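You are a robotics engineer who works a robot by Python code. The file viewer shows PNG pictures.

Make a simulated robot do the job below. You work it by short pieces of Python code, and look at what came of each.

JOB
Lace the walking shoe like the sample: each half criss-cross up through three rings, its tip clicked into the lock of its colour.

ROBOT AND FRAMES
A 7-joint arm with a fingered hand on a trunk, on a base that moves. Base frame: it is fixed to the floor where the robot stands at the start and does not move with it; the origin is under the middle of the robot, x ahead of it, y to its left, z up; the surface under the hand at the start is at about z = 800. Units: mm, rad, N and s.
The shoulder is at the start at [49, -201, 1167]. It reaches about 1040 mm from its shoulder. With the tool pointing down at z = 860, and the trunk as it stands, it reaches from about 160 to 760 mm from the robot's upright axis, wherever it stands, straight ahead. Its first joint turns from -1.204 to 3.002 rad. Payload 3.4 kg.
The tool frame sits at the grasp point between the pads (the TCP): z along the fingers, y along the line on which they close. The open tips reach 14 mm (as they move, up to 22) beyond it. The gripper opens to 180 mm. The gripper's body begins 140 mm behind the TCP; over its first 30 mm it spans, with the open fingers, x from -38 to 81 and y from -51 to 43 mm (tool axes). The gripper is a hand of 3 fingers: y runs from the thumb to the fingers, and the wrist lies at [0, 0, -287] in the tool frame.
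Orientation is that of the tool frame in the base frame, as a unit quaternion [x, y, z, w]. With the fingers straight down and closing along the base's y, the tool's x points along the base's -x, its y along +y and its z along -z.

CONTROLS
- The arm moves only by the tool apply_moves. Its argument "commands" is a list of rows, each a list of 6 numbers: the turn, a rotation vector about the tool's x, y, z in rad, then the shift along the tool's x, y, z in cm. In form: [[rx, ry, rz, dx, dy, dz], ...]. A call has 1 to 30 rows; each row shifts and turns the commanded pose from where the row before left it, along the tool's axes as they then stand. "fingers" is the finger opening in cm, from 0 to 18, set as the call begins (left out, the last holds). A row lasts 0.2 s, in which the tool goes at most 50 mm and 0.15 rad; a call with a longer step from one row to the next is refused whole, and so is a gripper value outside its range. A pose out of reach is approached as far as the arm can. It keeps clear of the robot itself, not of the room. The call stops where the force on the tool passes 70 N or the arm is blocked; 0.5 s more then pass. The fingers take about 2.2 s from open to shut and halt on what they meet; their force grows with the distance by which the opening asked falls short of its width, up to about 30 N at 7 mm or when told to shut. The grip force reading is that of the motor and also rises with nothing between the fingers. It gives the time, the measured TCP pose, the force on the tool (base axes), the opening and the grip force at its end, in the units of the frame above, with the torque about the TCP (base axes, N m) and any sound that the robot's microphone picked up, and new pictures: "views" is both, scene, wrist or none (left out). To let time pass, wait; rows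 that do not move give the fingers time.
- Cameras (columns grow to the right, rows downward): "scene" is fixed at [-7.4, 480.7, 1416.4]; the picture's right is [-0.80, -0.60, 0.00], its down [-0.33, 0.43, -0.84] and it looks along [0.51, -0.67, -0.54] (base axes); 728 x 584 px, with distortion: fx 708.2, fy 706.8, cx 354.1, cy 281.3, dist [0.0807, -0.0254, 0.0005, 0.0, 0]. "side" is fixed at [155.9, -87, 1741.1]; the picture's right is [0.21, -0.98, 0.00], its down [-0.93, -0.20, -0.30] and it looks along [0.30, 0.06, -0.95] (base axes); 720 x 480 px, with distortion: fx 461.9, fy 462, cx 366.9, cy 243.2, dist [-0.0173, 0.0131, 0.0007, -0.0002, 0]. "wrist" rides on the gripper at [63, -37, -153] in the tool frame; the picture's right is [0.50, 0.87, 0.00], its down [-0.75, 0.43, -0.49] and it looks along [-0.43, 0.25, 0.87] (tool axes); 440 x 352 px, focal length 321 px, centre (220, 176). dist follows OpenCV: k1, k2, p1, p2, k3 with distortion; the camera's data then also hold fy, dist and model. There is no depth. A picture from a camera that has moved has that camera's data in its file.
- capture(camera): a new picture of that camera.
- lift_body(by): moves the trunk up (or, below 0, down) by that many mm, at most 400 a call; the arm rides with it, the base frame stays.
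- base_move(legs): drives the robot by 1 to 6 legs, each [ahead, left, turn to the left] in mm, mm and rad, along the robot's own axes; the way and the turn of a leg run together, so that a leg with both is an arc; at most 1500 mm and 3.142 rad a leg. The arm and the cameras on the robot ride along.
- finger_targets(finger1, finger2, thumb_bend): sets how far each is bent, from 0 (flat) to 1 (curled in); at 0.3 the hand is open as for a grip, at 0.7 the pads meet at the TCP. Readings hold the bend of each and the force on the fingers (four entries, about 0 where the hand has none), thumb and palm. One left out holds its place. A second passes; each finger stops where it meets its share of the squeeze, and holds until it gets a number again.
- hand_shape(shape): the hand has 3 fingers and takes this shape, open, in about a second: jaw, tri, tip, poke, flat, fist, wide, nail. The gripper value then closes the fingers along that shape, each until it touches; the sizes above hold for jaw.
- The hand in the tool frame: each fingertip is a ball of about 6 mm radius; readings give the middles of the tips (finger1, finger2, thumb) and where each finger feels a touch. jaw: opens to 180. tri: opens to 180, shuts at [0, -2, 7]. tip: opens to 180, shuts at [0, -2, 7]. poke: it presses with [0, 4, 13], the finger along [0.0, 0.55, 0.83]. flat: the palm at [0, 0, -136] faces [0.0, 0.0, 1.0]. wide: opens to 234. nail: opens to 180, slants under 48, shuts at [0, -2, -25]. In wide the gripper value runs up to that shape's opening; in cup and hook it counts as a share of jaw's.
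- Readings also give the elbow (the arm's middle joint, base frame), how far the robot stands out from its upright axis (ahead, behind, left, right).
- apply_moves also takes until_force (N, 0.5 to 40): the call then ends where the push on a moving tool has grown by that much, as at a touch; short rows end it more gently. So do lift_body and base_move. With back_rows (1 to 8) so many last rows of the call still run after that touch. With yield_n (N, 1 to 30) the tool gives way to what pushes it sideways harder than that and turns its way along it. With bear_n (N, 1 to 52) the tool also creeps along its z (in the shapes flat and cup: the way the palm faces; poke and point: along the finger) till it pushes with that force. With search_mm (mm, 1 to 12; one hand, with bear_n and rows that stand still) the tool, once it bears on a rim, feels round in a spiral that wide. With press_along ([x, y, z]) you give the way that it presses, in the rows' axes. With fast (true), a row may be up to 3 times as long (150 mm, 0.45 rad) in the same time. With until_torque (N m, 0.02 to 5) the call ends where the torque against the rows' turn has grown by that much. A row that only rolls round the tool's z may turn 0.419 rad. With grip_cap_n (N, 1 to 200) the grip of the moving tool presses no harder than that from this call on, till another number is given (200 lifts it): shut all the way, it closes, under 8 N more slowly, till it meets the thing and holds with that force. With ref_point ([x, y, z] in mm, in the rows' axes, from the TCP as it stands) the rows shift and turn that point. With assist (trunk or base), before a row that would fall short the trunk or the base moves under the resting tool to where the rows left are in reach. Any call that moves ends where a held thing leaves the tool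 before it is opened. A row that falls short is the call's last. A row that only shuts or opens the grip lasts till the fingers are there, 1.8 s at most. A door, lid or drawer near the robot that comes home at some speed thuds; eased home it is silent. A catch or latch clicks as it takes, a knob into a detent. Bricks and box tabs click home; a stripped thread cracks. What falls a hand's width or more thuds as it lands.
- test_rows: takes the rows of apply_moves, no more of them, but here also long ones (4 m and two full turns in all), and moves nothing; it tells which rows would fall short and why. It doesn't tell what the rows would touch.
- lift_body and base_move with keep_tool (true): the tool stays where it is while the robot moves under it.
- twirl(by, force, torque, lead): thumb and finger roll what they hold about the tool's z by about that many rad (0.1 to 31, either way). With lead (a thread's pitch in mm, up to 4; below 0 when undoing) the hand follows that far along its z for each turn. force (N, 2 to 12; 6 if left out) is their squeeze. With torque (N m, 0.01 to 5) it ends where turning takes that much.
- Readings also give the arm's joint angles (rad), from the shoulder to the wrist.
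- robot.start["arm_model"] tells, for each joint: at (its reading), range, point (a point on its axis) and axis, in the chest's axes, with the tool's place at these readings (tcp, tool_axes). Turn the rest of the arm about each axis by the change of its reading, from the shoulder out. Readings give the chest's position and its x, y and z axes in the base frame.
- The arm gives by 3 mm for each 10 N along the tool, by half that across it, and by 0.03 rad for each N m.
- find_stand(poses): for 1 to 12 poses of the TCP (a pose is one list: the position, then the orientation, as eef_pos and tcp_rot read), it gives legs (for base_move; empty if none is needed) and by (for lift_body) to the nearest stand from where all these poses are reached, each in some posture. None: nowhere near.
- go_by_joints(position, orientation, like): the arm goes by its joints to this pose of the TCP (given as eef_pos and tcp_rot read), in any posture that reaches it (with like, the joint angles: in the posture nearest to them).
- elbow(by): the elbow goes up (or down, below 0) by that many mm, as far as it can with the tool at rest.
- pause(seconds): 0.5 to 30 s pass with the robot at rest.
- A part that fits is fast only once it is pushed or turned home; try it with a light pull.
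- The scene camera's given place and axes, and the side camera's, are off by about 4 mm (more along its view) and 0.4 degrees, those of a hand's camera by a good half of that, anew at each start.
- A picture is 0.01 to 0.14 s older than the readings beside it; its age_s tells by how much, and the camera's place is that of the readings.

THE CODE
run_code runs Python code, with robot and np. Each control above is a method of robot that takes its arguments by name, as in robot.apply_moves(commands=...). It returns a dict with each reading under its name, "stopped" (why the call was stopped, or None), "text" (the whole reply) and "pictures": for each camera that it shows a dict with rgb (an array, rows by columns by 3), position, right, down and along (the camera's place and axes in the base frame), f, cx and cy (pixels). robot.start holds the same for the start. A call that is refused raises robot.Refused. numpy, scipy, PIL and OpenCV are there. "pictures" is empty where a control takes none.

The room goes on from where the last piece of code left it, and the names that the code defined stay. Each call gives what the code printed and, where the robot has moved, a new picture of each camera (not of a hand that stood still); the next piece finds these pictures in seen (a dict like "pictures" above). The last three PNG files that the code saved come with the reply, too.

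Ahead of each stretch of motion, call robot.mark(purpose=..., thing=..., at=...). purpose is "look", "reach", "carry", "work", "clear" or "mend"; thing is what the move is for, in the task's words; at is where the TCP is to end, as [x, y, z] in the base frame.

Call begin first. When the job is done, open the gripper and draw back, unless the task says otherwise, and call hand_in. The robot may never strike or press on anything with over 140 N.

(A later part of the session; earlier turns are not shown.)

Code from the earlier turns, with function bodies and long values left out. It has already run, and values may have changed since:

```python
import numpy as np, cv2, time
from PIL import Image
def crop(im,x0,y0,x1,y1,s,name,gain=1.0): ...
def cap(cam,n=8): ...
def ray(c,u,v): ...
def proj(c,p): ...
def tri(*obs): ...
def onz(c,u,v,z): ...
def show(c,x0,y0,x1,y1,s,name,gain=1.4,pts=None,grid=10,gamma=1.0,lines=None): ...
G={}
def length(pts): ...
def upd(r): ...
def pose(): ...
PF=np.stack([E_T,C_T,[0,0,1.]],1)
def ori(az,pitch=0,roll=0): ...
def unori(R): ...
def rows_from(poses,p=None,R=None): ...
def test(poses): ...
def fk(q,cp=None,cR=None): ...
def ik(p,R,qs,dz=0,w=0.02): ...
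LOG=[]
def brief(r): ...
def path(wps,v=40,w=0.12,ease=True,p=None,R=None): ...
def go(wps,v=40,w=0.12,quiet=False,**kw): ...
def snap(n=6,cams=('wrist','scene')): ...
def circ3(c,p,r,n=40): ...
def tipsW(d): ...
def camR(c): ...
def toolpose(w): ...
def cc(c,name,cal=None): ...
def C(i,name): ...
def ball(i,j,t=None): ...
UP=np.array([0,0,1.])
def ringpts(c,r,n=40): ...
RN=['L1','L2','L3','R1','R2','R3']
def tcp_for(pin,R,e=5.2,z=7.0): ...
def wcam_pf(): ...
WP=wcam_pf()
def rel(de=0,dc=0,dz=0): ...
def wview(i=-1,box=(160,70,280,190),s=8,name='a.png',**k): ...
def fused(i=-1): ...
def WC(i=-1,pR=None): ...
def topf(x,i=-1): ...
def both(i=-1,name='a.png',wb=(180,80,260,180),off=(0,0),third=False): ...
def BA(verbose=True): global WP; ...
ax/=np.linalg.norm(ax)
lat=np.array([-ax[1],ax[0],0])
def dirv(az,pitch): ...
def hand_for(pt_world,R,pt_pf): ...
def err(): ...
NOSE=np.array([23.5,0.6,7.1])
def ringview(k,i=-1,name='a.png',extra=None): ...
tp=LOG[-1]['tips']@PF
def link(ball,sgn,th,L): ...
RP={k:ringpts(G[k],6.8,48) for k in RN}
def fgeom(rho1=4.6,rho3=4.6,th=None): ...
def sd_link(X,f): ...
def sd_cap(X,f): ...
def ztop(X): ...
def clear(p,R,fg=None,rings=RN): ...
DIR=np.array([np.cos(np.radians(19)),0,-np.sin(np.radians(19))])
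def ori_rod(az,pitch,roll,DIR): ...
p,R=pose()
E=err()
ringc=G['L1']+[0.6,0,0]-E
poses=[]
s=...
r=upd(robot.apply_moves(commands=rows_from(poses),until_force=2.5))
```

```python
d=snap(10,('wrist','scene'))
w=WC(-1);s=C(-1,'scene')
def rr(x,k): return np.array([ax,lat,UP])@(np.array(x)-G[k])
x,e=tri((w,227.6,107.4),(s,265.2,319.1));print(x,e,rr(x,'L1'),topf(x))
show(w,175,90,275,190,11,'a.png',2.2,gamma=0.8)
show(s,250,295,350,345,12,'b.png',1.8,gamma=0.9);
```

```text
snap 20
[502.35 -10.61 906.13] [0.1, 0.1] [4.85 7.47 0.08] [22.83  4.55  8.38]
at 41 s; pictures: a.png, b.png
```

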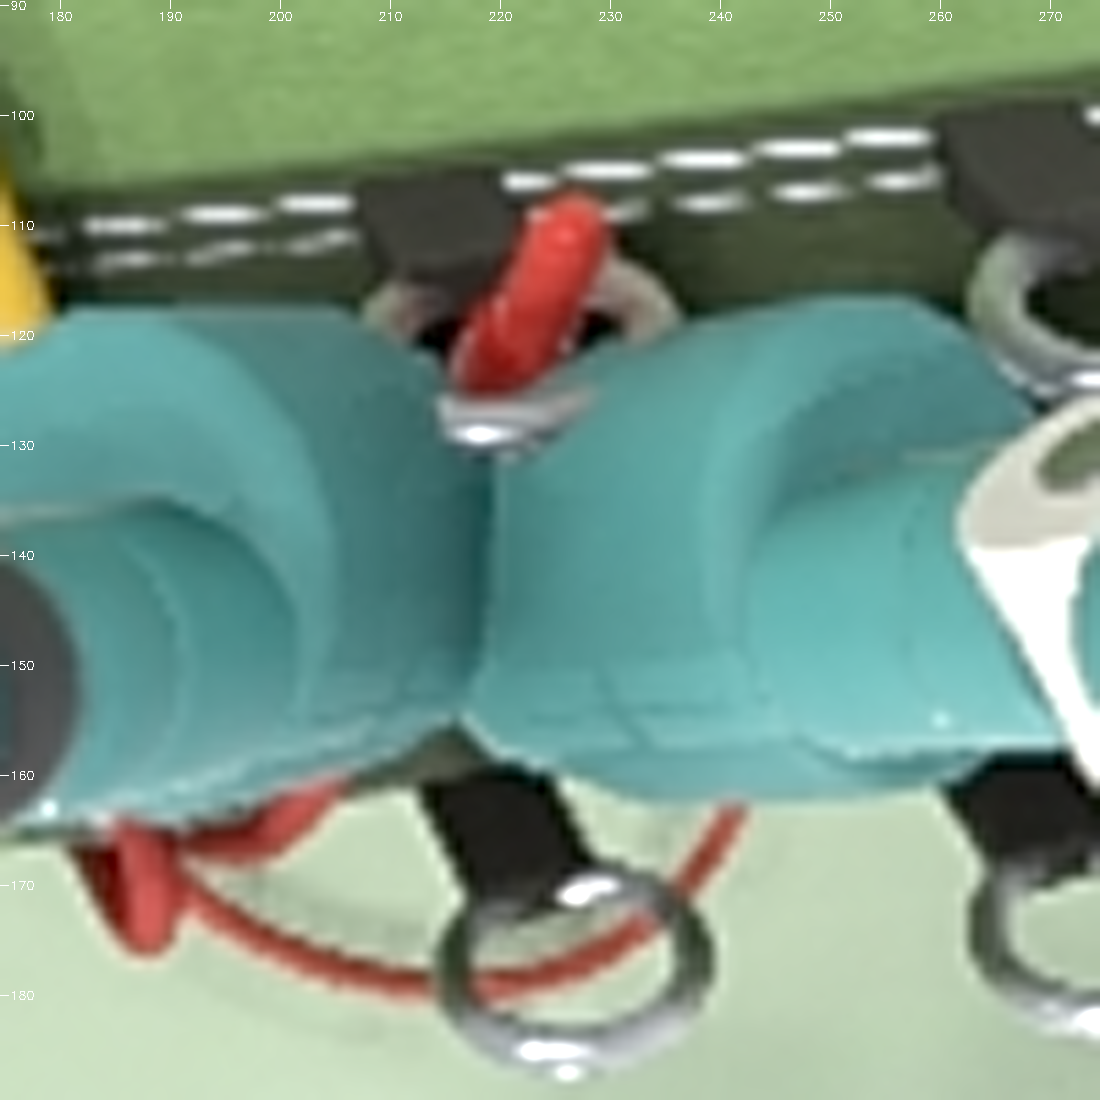

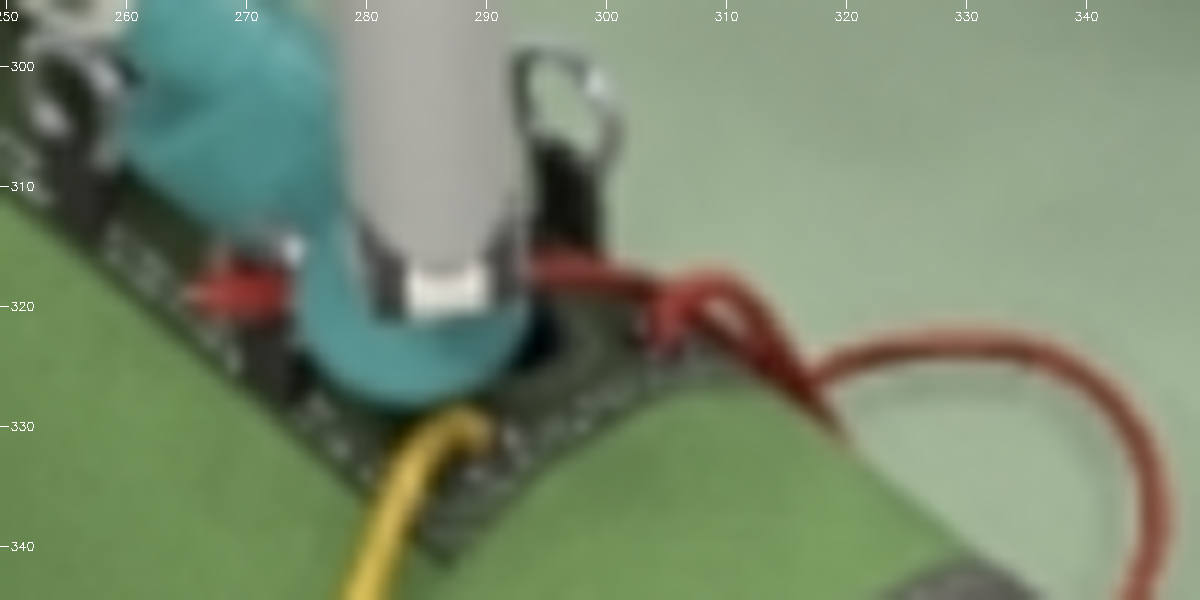

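```python
robot.mark(purpose='mend',thing='red lace tip in the first left ring',at=[484,-38,915])
p,R=pose()
rear=G['L1']+np.array([-7.5,-13,-7.2])@np.array([ax,lat,UP]);dr=dirv(56,0)
Rn=ori(62,8,-15)
tg=hand_for(rear-5*dr+[0,0,7],Rn,[2,0,13])
print(tg[0],clear(*tg,fg=fgeom(15,15),rings=['L1','L2','R1','R2']))
r=go([(p+[-1,-2,3],R),tg],v=6,w=0.1)
r=upd(robot.finger_targets(finger1=0.665,thumb_bend=0.665));brief(r)
d=snap(8)
w=WC(-1);s=C(-1,'scene')
a=show(w,175,80,265,180,7,None,2.2,gamma=0.8)
b=show(s,255,285,315,343,12,None,1.8,gamma=0.9)
h=min(len(a),len(b));Image.fromarray(np.hstack([a[:h],b[:h]])).save('a.png')
```

```text
[482.72 -32.94 918.57] {'L1': (7.7, 3.4), 'L2': (11.2, 3.3), 'R1': (19.0, 14.8), 'R2': (25.2, 18.0), 'top': (8.7, 2.4)}
t 43.1 stop None pos [481.4 -32.2 919.3] ori [ 61.95   8.11 -15.02] F [-0.1, 0.0, 0.2] w 0.2 bend [0.71, 0.18, 0.71] ff [0.0, 0.0, 0.0, 0.0, 0.1, 0.0]
   tips [[2.5, 3.0, 6.0], [-99.0, 56.4, 0.2], [0.2, -5.0, 6.6]] q [ 1.32  0.38 -1.81  2.    1.07 -1.64  2.69]
    joints allow a turn about the tool's z of: [0.524, -5.934]
t 44.1 stop None pos [481.8 -32.4 919.3] ori [ 61.95   8.11 -15.02] F [0.7, 0.1, 0.0] w 11.7 bend [0.66, 0.18, 0.66] ff [0.0, 0.0, 0.0, 0.1, 0.0, 0.1]
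   tips [[13.8, 8.1, 7.4], [-99.0, 56.4, 0.2], [0.4, -14.3, 7.7]] q [ 1.32  0.38 -1.81  2.    1.07 -1.64  2.69]
    mean force: [0.03, -0.11, 0.01]
snap 21
at 44 s; pictures: scene, wrist, side, a.png
```

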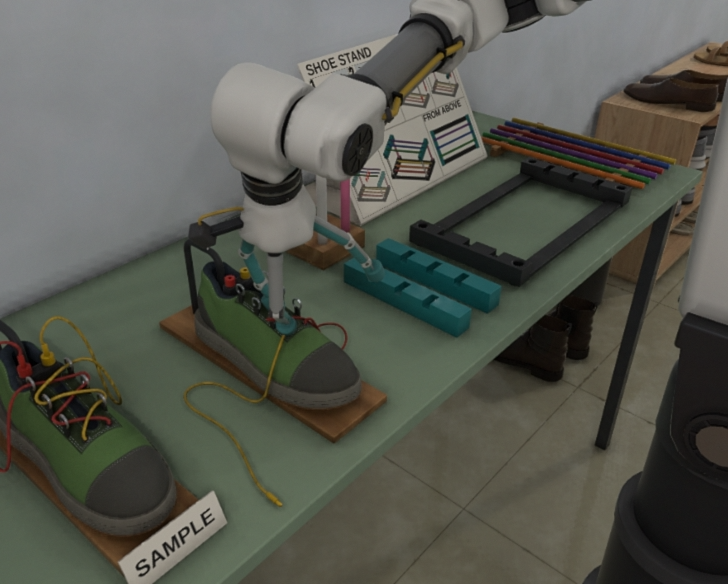

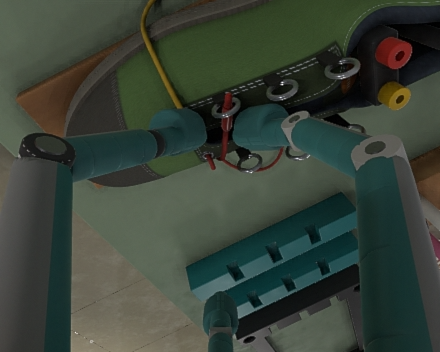

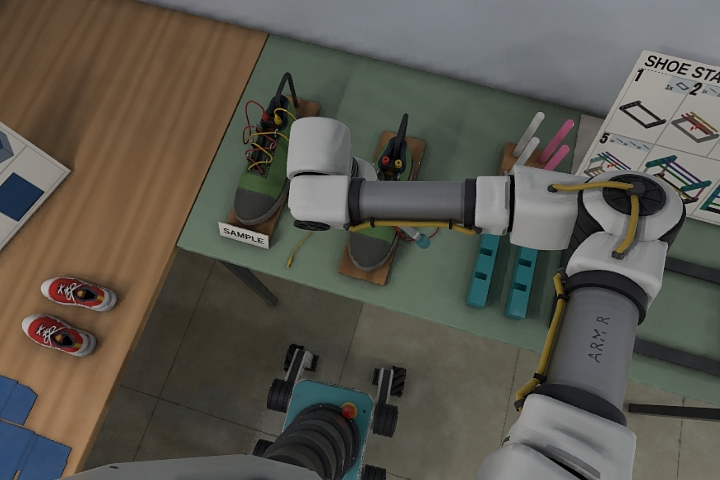

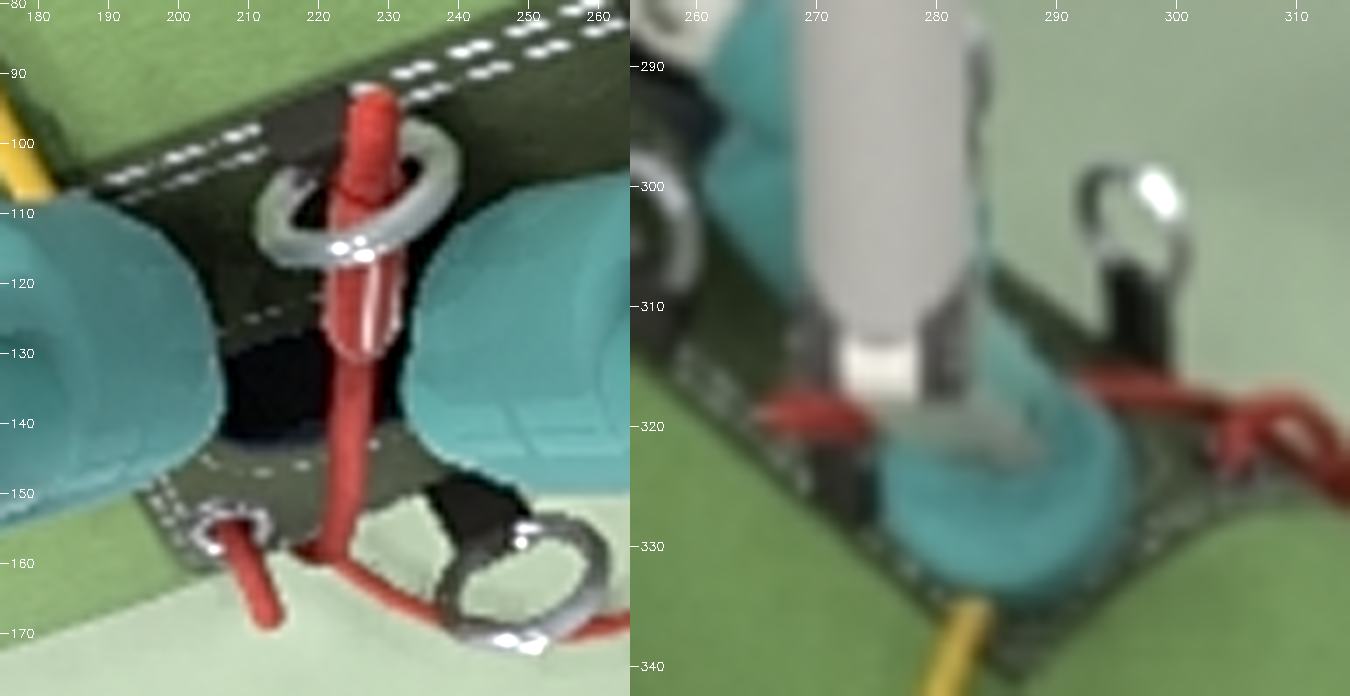

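```python
def ringfix(k,u,v,i=-1):
    "pose (p,R) of a snap, shifted across the view so that ring k falls on pixel (u,v)"
    p,R=fused(i);w=WC(i);o,dd=ray(w,u,v);x=o+dd*((G[k]-o)@dd);return p+(G[k]-x),R
pR=ringfix('L1',225.8,107);print(pR[0]-fused()[0]);w=WC(-1,pR)
nose,e=tri((w,228,92),(s,265.2,319.1));print('nose',rr(nose,'L1'),e)
def at_len(c,u,v,x,L):
    o,dd=ray(c,u,v);t=(x-o)@dd;h=np.linalg.norm(o+dd*t-x);k=np.sqrt(max(L*L-h*h,0));return o+dd*(t+k),o+dd*(t-k)
for L in (24.5,25.5):
    print([rr(x,'L1') for x in at_len(w,226,130.5,nose,L)])
lace,e=tri((w,222.8,157),(s,303,318.3));print(rr(lace,'L1'),e)
rear=at_len(w,226,130.5,nose,25)[0];print((rear-pR[0])@pR[1]@PF,(nose-pR[0])@pR[1]@PF,ztop(rear[None]),rear)
```

```text
[-0.45 -0.05  0.01]
nose [4.1  7.93 0.79] [0.2, 0.2]
[array([ -5.03, -14.65,  -1.89]), array([-6.12,  1.09, 21.99])]
[array([ -4.96, -15.56,  -3.27]), array([-6.19,  2.  , 23.36])]
[-13.39 -39.55 -14.71] [0.7, 0.7]
[ 6.44  3.98 17.37] [30.47  4.7  10.5 ] [896.27] [490.95 -32.45 903.46]
at 44 s; pictures: none, as the robot has not moved
```

```python
r=upd(robot.finger_targets(finger1=0.68,thumb_bend=0.68))
p,R=pose();M=R@PF
t=p+M@np.array([-3.5,3.2,0])
zdir=M[:,2]
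poses=[(t,R)]+[(t+zdir*k,R) for k in (2,4,5.5,7,8.5,10,11.5)]
r=upd(robot.apply_moves(commands=rows_from(poses),until_force=2.2));brief(r)
d=snap(6);print(clear(*fused(),fg=fgeom(11,11),rings=['L1','L2','R1']))
def two(i=-1,wb=(175,80,265,180),sb=(255,285,315,343),name='a.png',wk={},sk={}):
    a=show(WC(i),*wb,700/(wb[3]-wb[1]),None,2.1,gamma=0.85,**wk);b=show(C(i,'scene'),*sb,700/(sb[3]-sb[1]),None,1.7,gamma=0.9,**sk)
    h=min(len(a),len(b));Image.fromarray(np.hstack([a[:h],b[:h]])).save(name)
two()
```

```text
t 47.3 stop stopped in row 8: the force on the tool changed by as much as was asked; the commanded pose now lies on the row's line, as far along as the tool got pos [484.6 -37.1 912.9] ori [ 62.08   8.04 -14.93] F [-1.9, 1.6, 3.6] w 3.7 bend [0.68, 0.18, 0.69] ff [0.1, 0.0, 0.0, 0.0, 4.2, 0.0]
   tips [[9.8, 5.8, 8.0], [-99.0, 56.4, 0.2], [-0.8, -10.0, 7.6]] q [ 1.31  0.4  -1.82  1.99  1.05 -1.62  2.67]
    touch: [-, -, [3.8, -11.8, 15.3]] | joints allow a turn about the tool's z of: [0.524, -5.934] | stopped in row 8: the force on the tool changed by as much as was asked; the commanded pose now lies on the row's line, as far along as the tool got
snap 22
{'L1': (8.3, 3.8), 'L2': (11.4, 7.9), 'R1': (14.4, 9.3), 'top': (2.9, -3.7)}
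at 47 s; pictures: scene, wrist, side, a.png
```

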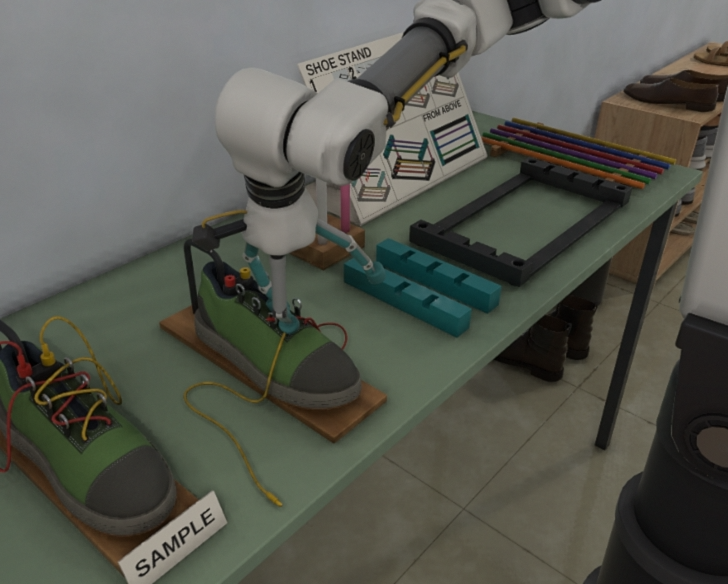

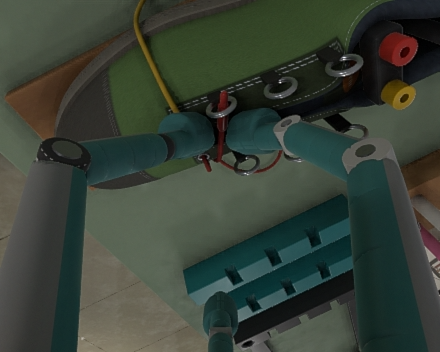

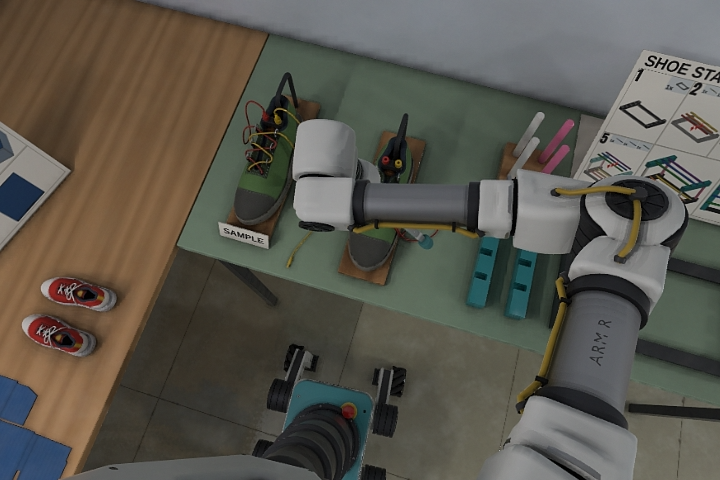

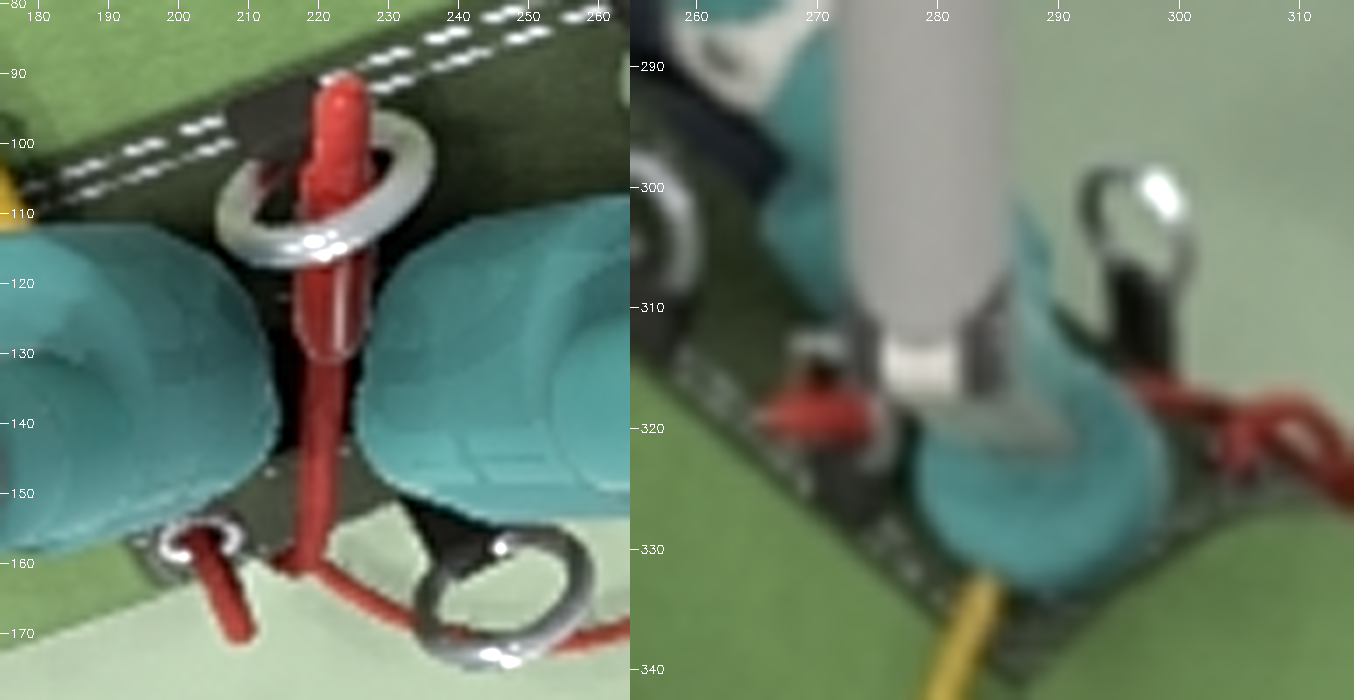

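```python
p,R=fused();c_=p+R@np.array([3.8,-11.8,15.3]);print('contact',c_,ztop(c_[None]))
p,R=pose()
r=upd(robot.apply_moves(commands=rows_from([(p+(R@PF)@np.array([0,0.6,-1.8]),R)])))
r=upd(robot.finger_targets(finger1=0.718,thumb_bend=0.718));brief(r);print(np.array(r['fingertips'])@PF)
d=snap(6);two()
PP_=np.array([5,0.5,12.5]);p,R=fused();print(rr(p+R@PF@PP_,'L1'))
```

```text
contact [484.09 -29.63 894.97] [893.42]
t 49.1 stop None pos [485.7 -38.1 913.8] ori [ 61.95   8.03 -15.1 ] F [-0.6, 0.4, 0.0] w 0.1 bend [0.7, 0.18, 0.7] ff [0.1, 0.1, 0.0, 0.1, 0.0, 0.0]
   tips [[3.7, 4.2, 6.1], [-99.0, 56.4, 0.2], [0.0, -5.2, 7.5]] q [ 1.31  0.4  -1.82  1.99  1.05 -1.63  2.67]
    mean force: [0.09, 0.52, -0.02]
[[   1.1     5.49    6.1 ]
 [-113.94   -0.66    0.2 ]
 [   2.6    -4.5     7.5 ]]
snap 23
[ -5.34 -19.88  -4.47]
at 49 s; pictures: scene, wrist, side, a.png
```

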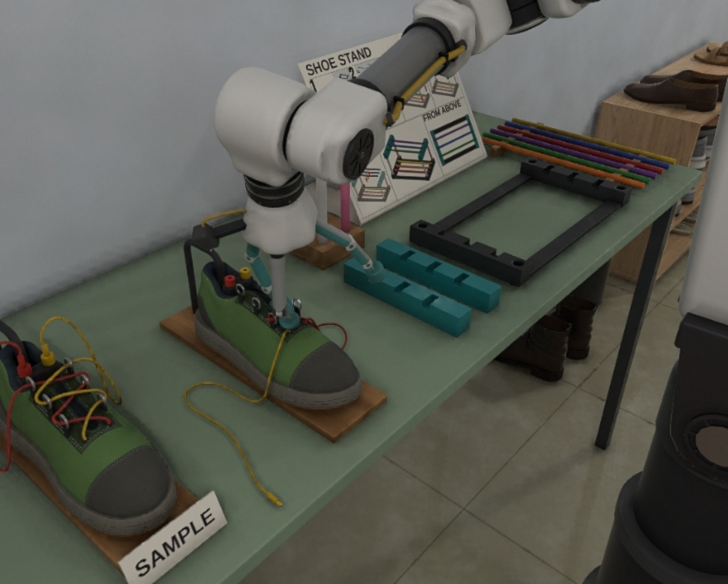

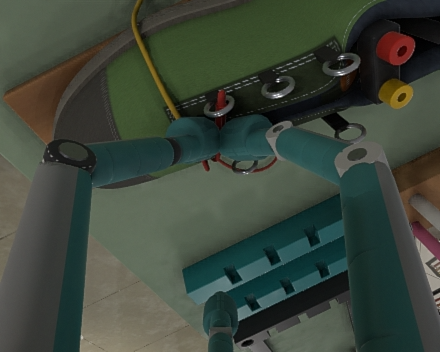

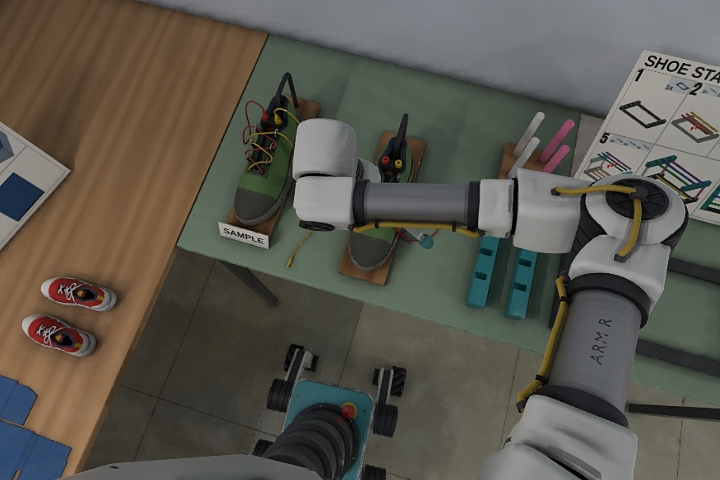

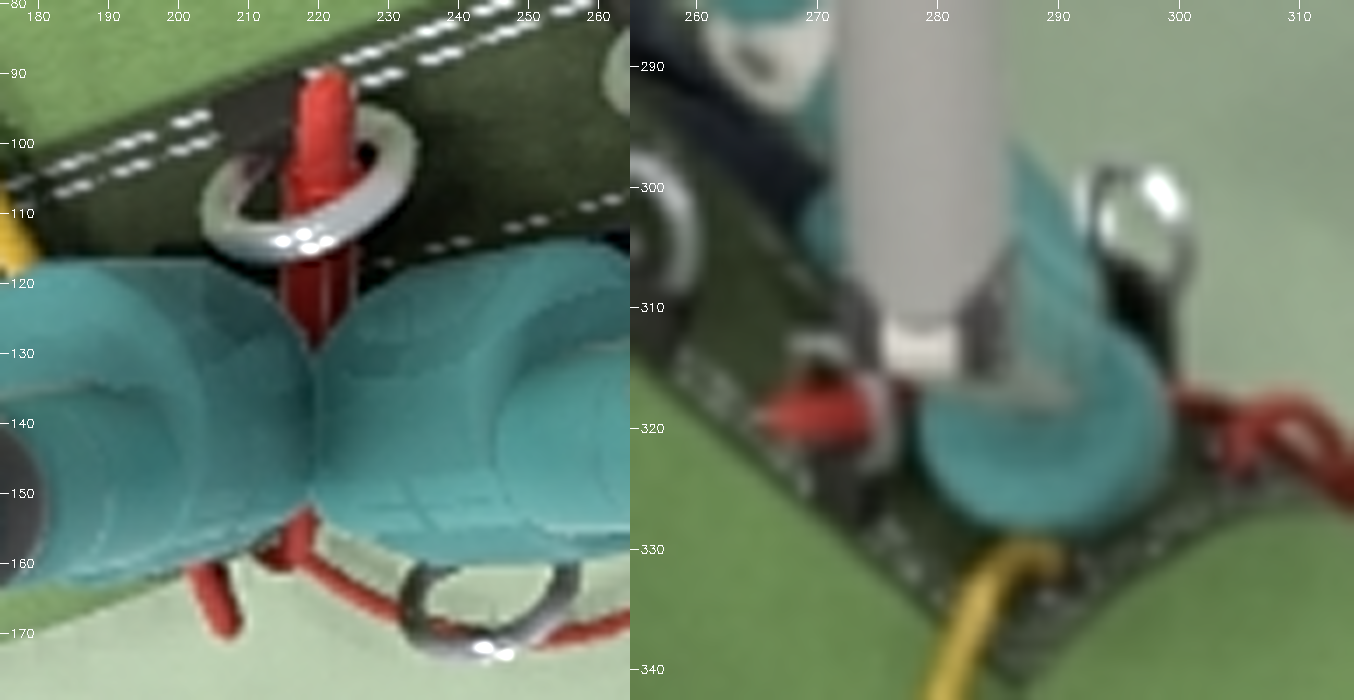

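```python
robot.mark(purpose='work',thing='red lace tip through the first left ring',at=[492,-27,914])
B3=np.array([ax,lat,UP])
def at(k,a,l,u): return G[k]+np.array([a,l,u],float)@B3
E=err();poses=[]
for a,l,u,az,pit in [(-4.8,-18,-5,63,7),(-4,-15.5,-5,65,6),(-3.2,-13,-5,68,5),(-2.4,-10.5,-4.8,71,4),(-1.7,-8.5,-4.4,74,3),(-1.2,-7,-4,76,2),(-0.9,-5.7,-3.7,78,2),(-0.7,-4.7,-3.5,79,2)]:
    poses.append(hand_for(at('L1',a,l,u)-E,ori(az,pit,-15),PP_))
print(clear(*poses[-1],rings=['L1','L2']))
r=upd(robot.apply_moves(commands=rows_from(poses),until_force=2.5));brief(r)
d=snap(6);two(sb=(245,290,305,348));p,R=fused();print(rr(p+R@PF@PP_,'L1'))
```

```text
{'L1': (-2.1, -7.8), 'L2': (7.0, -0.8), 'top': (5.5, 0.1)}
t 51.2 stop None pos [492.7 -27.  914.7] ori [ 78.55   2.19 -14.87] F [-1.5, -0.8, 1.5] w 0.1 bend [0.71, 0.18, 0.71] ff [5.1, 0.1, 0.0, 0.0, 5.2, 0.0]
   tips [[3.1, 2.7, 6.3], [-99.0, 56.4, 0.2], [-0.1, -5.2, 6.0]] q [ 1.31  0.49 -1.85  2.08  0.92 -1.47  2.43]
    touch: [[3.7, -1.4, 12.0], -, [4.6, -5.1, 11.6]] | joints allow a turn about the tool's z of: [1.222, -5.76]
snap 24
[ 0.48 -5.52 -3.54]
at 51 s; pictures: scene, wrist, side, a.png
```

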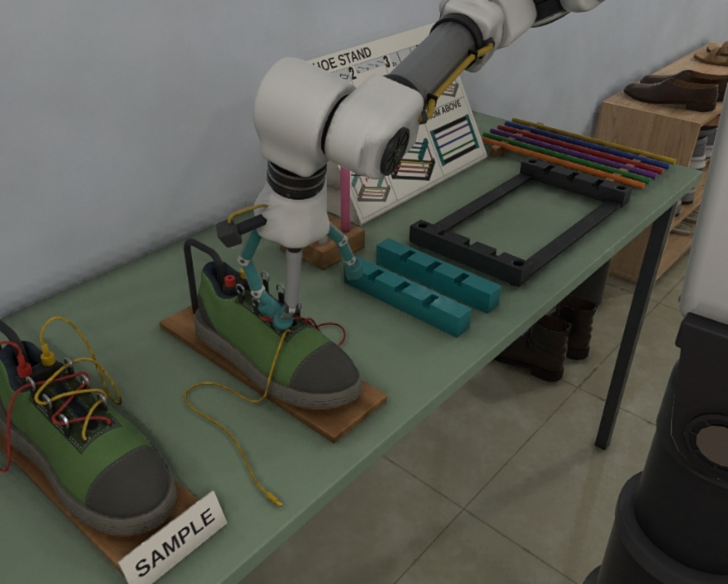

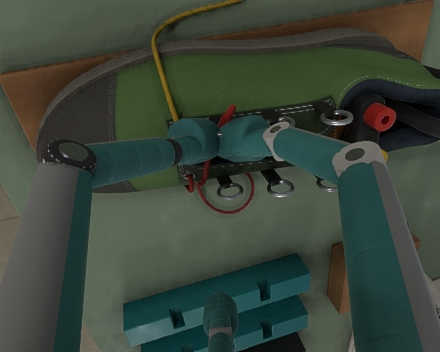

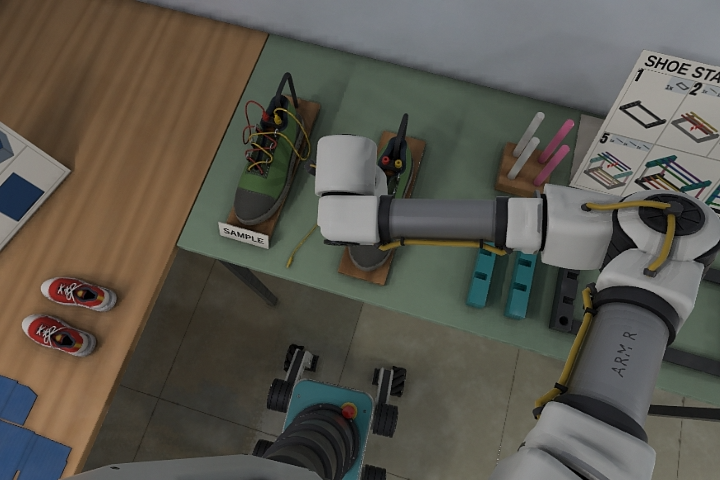

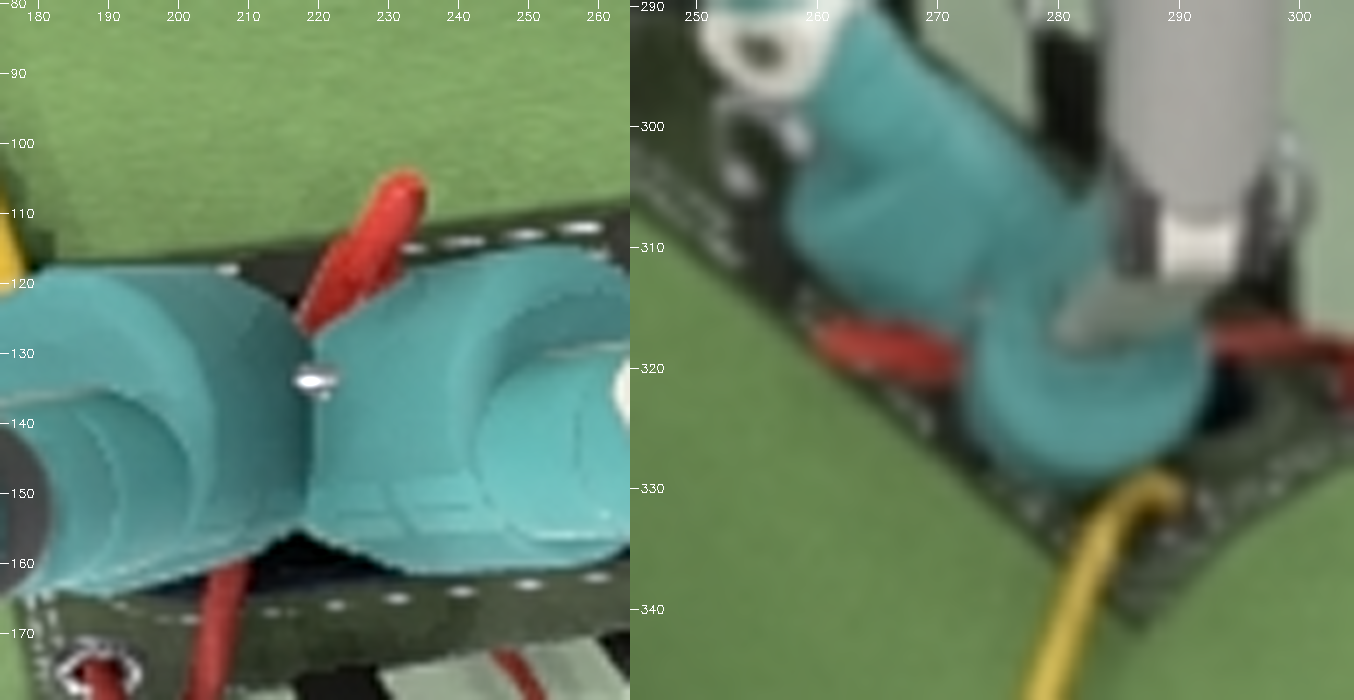

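```python
x,e=tri((WC(),233.3,104),(C(-1,'scene'),260,317.3));print(rr(x,'L1'),e,topf(x))
r=upd(robot.finger_targets(finger1=0.688,thumb_bend=0.688));brief(r)
robot.mark(purpose='reach',thing='red lace tip, outside the first left ring',at=[500,-8,915])
p,R=pose();E=err()
PC=np.array([4.5,0,7.])
t1=(p+[-0.3,-1,5],R);t2=(p+[-0.5,-1,13],R);t3=hand_for(at('L1',5,9,19)-E,ori(62,12,-12),PC)
r=go([t1,t2,t3],v=7,w=0.12)
d=snap(8);two(sb=(245,280,305,338),wb=(175,70,265,170))
```

```text
[ 7.49 14.09  4.79] [0.7, 0.7] [25.01  7.12  4.84]
t 52.5 stop None pos [492.9 -26.9 914.4] ori [ 78.55   2.19 -14.87] F [-1.3, -1.2, 0.2] w 2.3 bend [0.7, 0.18, 0.68] ff [1.1, 0.0, 0.0, 0.1, 1.1, 0.1]
   tips [[6.9, 4.2, 5.7], [-99.0, 56.4, 0.2], [-0.5, -12.5, 8.1]] q [ 1.31  0.49 -1.85  2.08  0.92 -1.47  2.43]
    mean force: [-0.16, -1.06, 0.28] | touch: [[12.2, 2.5, 3.6], -, [5.6, -10.5, 8.3]]
t 53.8 stop stopped in row 4: the held thing left the tool; the commanded pose is now the measured one pos [491.3 -27.3 923.6] ori [ 78.46   2.12 -14.97] F [0.2, -1.0, -0.2] w 3.8 bend [0.68, 0.18, 0.67] ff [0.1, 0.0, 0.0, 0.0, 0.1, 0.0]
   tips [[10.0, 5.7, 7.1], [-99.0, 56.4, 0.2], [0.0, -10.8, 6.1]] q [ 1.33  0.49 -1.85  2.09  0.94 -1.48  2.44]
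    joints allow a turn about the tool's z of: [1.222, -5.76] | stopped in row 4: the held thing left the tool; the commanded pose is now the measured one
snap 25
at 54 s; pictures: scene, wrist, side, a.png
```

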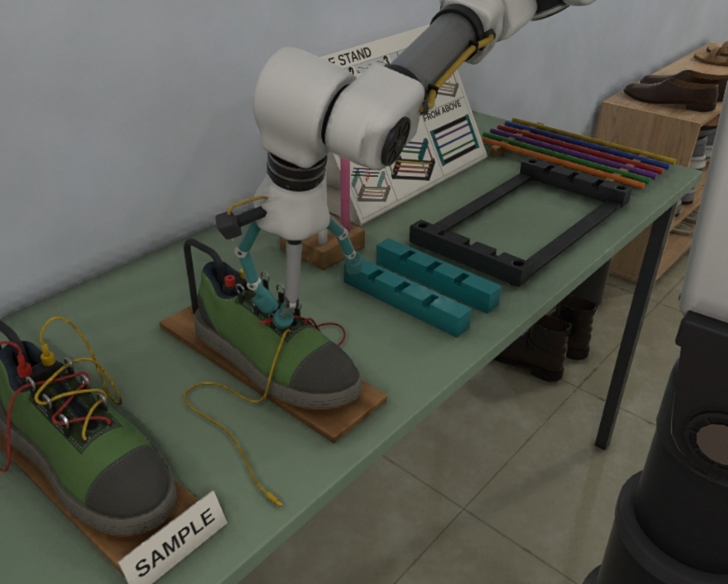

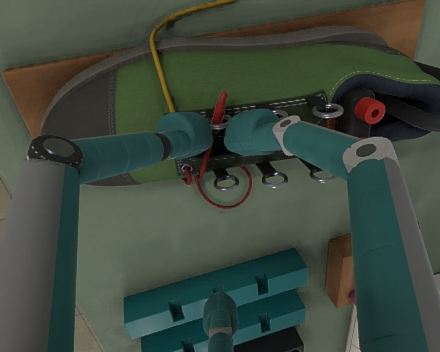

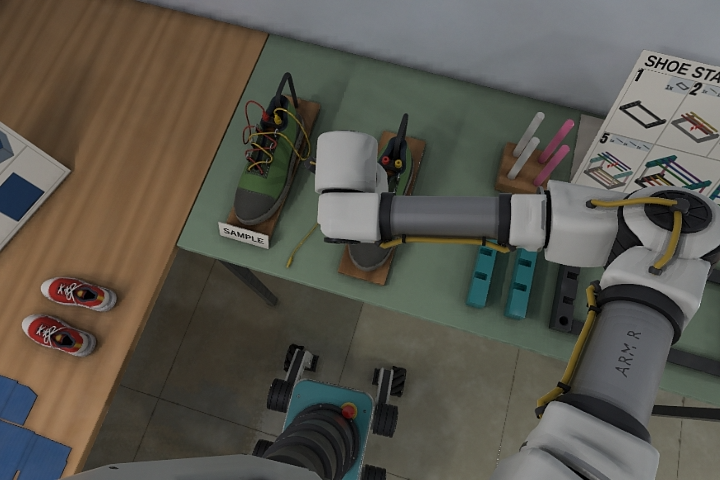

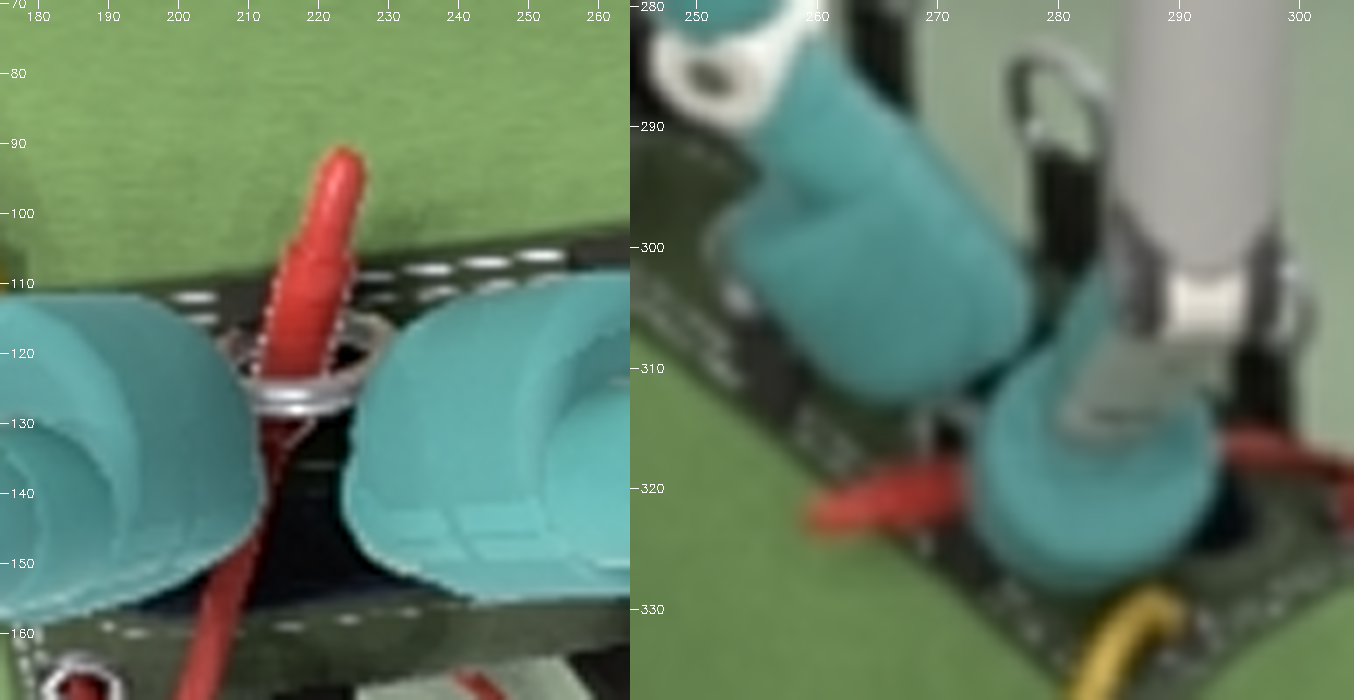

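```python
w=WC();s=C(-1,'scene')
print(proj(w,G['L1']))
nose,e=tri((w,223.8,90.5),(s,259.1,322.5));print('nose',rr(nose,'L1'),e,topf(nose))
for L in (24.3,25.3): print(rr(at_len(w,214.8,133,nose,L)[0],'L1'))
x,e=tri((w,203.5,166),(s,297,316.5));print(rr(x,'L1'),e)
for pit in (0,15,30):
  for sg in (8,9.5):
    dr=dirv(70,-3);Rn=ori(70,pit,-12)
    print(pit,sg,clear(*hand_for(nose-sg*dr,Rn,[4.5,0,7]),fg=fgeom(9.5,9.5),rings=['L1','L2']),clear(*hand_for(nose-sg*dr,Rn,[4.5,0,7]),fg=fgeom(14,14),rings=['L1','L2']))
```

```text
[216.77 121.72]
nose [ 6.3  16.4  -0.98] [0.1, 0.1] [28.81  2.62 18.78]
[-2.09 -6.36  0.39]
[-1.61 -7.6  -2.17]
[-10.38 -31.82  -9.65] [0.2, 0.2]
0 8 {'L1': (1.0, 0.9), 'L2': (2.8, -2.7), 'top': (7.0, 1.6)} {'L1': (4.8, 5.2), 'L2': (2.3, -2.5), 'top': (7.4, 2.1)}
0 9.5 {'L1': (-0.4, -0.2), 'L2': (1.7, -3.9), 'top': (6.3, 0.9)} {'L1': (3.6, 4.1), 'L2': (1.1, -3.8), 'top': (6.6, 1.4)}
15 8 {'L1': (1.4, 1.5), 'L2': (4.7, -1.2), 'top': (7.2, 1.1)} {'L1': (5.3, 5.8), 'L2': (4.0, -1.4), 'top': (7.1, 1.4)}
15 9.5 {'L1': (0.0, 0.3), 'L2': (3.7, -2.4), 'top': (6.4, 0.4)} {'L1': (4.0, 4.7), 'L2': (2.9, -2.6), 'top': (6.4, 0.5)}
30 8 {'L1': (1.8, 1.6), 'L2': (6.1, -0.2), 'top': (7.3, 0.5)} {'L1': (5.6, 5.3), 'L2': (5.1, -0.6), 'top': (6.6, 0.1)}
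30 9.5 {'L1': (0.4, 0.3), 'L2': (5.2, -1.2), 'top': (6.4, -0.4)} {'L1': (4.3, 4.1), 'L2': (4.1, -1.6), 'top': (5.8, -0.7)}
at 54 s; pictures: none, as the robot has not moved
```

```python
r=upd(robot.finger_targets(finger1=0.67,thumb_bend=0.67))
p,R=pose();E=err()
dr=dirv(68,0);g=nose-7.3*dr;Rn=ori(73,14,-12);zd=Rn[:,2]
tg=hand_for(g-E,Rn,PC)
wps=[(p+[0,1,5],R),(tg[0]-zd*17+[0,-3,0],ori(75,10,-13)),(tg[0]-zd*10,Rn),tg]
for q in path(wps,6): print(clear(q[0]+E,q[1],fg=fgeom(13.6,13.6),rings=['L1','L2']))
r=go(wps,v=6)
d=snap(8);two(sb=(240,285,300,343),wb=(175,90,265,180),sk=dict(pts=proj(C(-1,'scene'),fused()[0]+fused()[1]@PF@PC)))
print(topf(nose),topf(g),proj(WC(),nose))
```

```text
{'L1': (3.0, 1.6), 'L2': (7.2, -2.7), 'top': (16.6, 11.5)}
{'L1': (3.6, 3.6), 'L2': (6.8, -3.0), 'top': (19.3, 14.2)}
{'L1': (4.7, 5.4), 'L2': (6.0, -2.6), 'top': (20.7, 15.5)}
{'L1': (8.0, 7.9), 'L2': (7.2, 0.3), 'top': (22.5, 17.2)}
{'L1': (9.9, 9.5), 'L2': (8.2, 2.1), 'top': (21.8, 16.4)}
{'L1': (8.6, 8.3), 'L2': (6.9, 1.2), 'top': (16.5, 10.9)}
{'L1': (6.4, 6.3), 'L2': (5.6, 0.0), 'top': (11.0, 5.5)}
{'L1': (5.8, 5.7), 'L2': (5.2, -0.0), 'top': (8.3, 2.8)}
t 57.0 stop None pos [499.5  -9.6 912.8] ori [ 72.93  13.86 -12.09] F [-1.2, 0.3, 0.1] w 8.0 bend [0.67, 0.18, 0.66] ff [0.1, 0.0, 0.1, 0.1, 0.1, 0.0]
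   tips [[11.6, 6.1, 8.1], [-99.0, 56.4, 0.2], [-0.4, -12.9, 6.9]] q [ 1.33  0.28 -1.83  1.85  1.14 -1.64  2.45]
    joints allow a turn about the tool's z of: [0.698, -5.585]
snap 26
[10.56  0.35  5.55] [ 3.5  -0.63  7.11] [219.6  131.42]
at 57 s; pictures: scene, wrist, side, a.png
```

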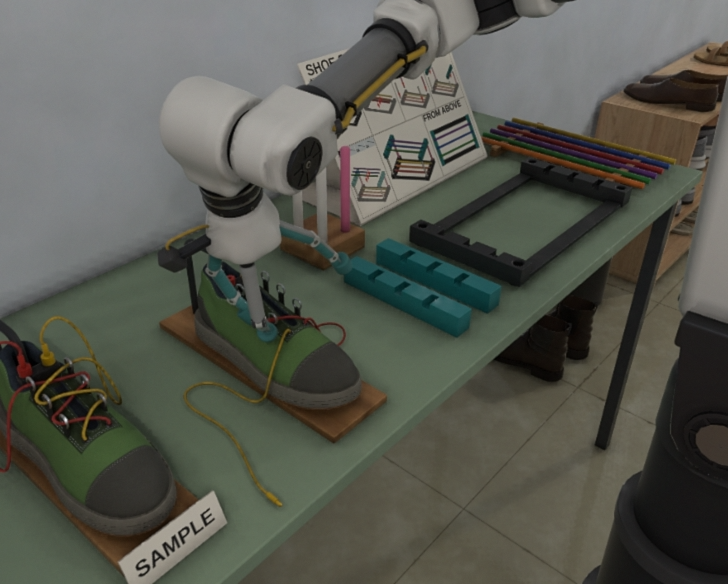

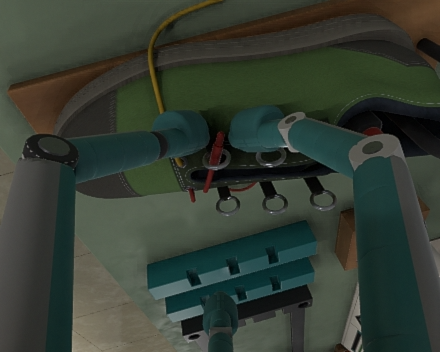

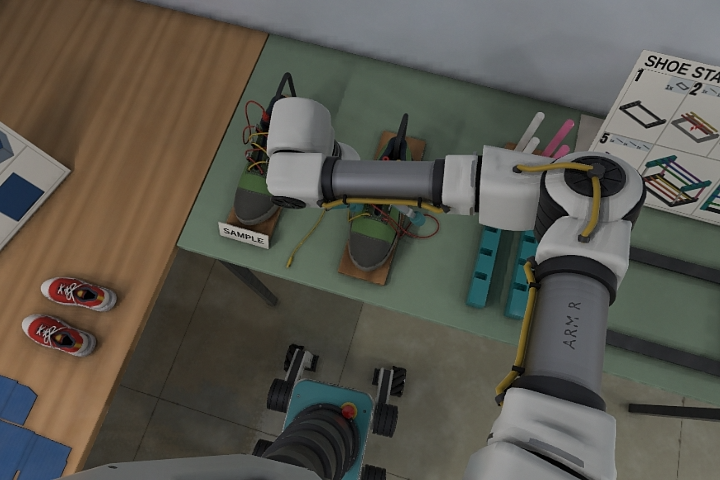

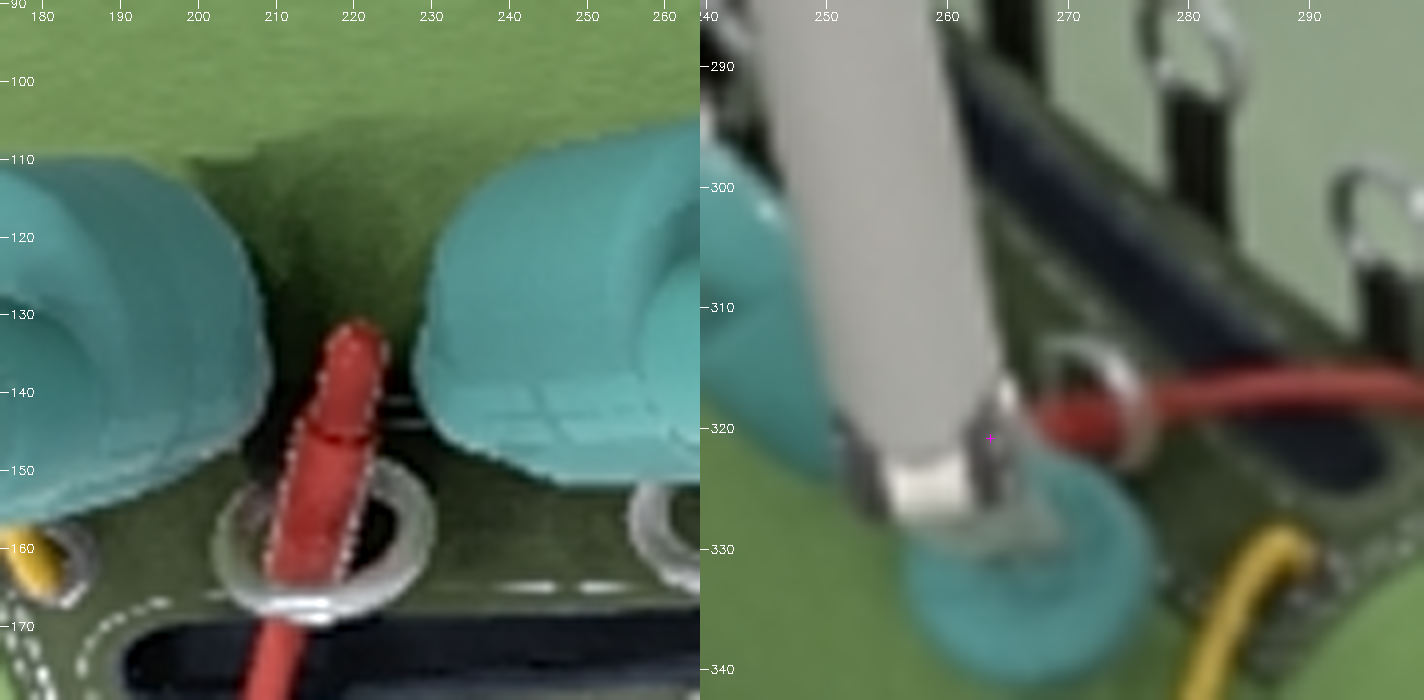

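```python
r=upd(robot.finger_targets(finger1=0.705,thumb_bend=0.705));brief(r);print(np.array(r['fingertips'])@PF)
d=snap(4);two(sb=(240,285,300,343),wb=(175,100,265,190))
```

```text
t 58.2 stop None pos [499.3  -9.6 912.6] ori [ 72.93  13.86 -12.09] F [-0.2, 0.2, -0.3] w 0.2 bend [0.69, 0.18, 0.7] ff [4.7, 0.0, 0.1, 0.0, 4.8, 0.0]
   tips [[6.5, 3.9, 7.8], [-99.0, 56.4, 0.2], [-0.7, -5.9, 7.3]] q [ 1.33  0.28 -1.83  1.85  1.14 -1.64  2.45]
    mean force: [-0.24, 0.0, -0.02] | touch: [[4.7, 0.7, 8.1], -, [2.0, -2.0, 7.9]]
[[   3.68    6.63    7.8 ]
 [-113.94   -0.66    0.2 ]
 [   2.34   -5.46    7.3 ]]
snap 27
at 58 s; pictures: scene, wrist, side, a.png
```

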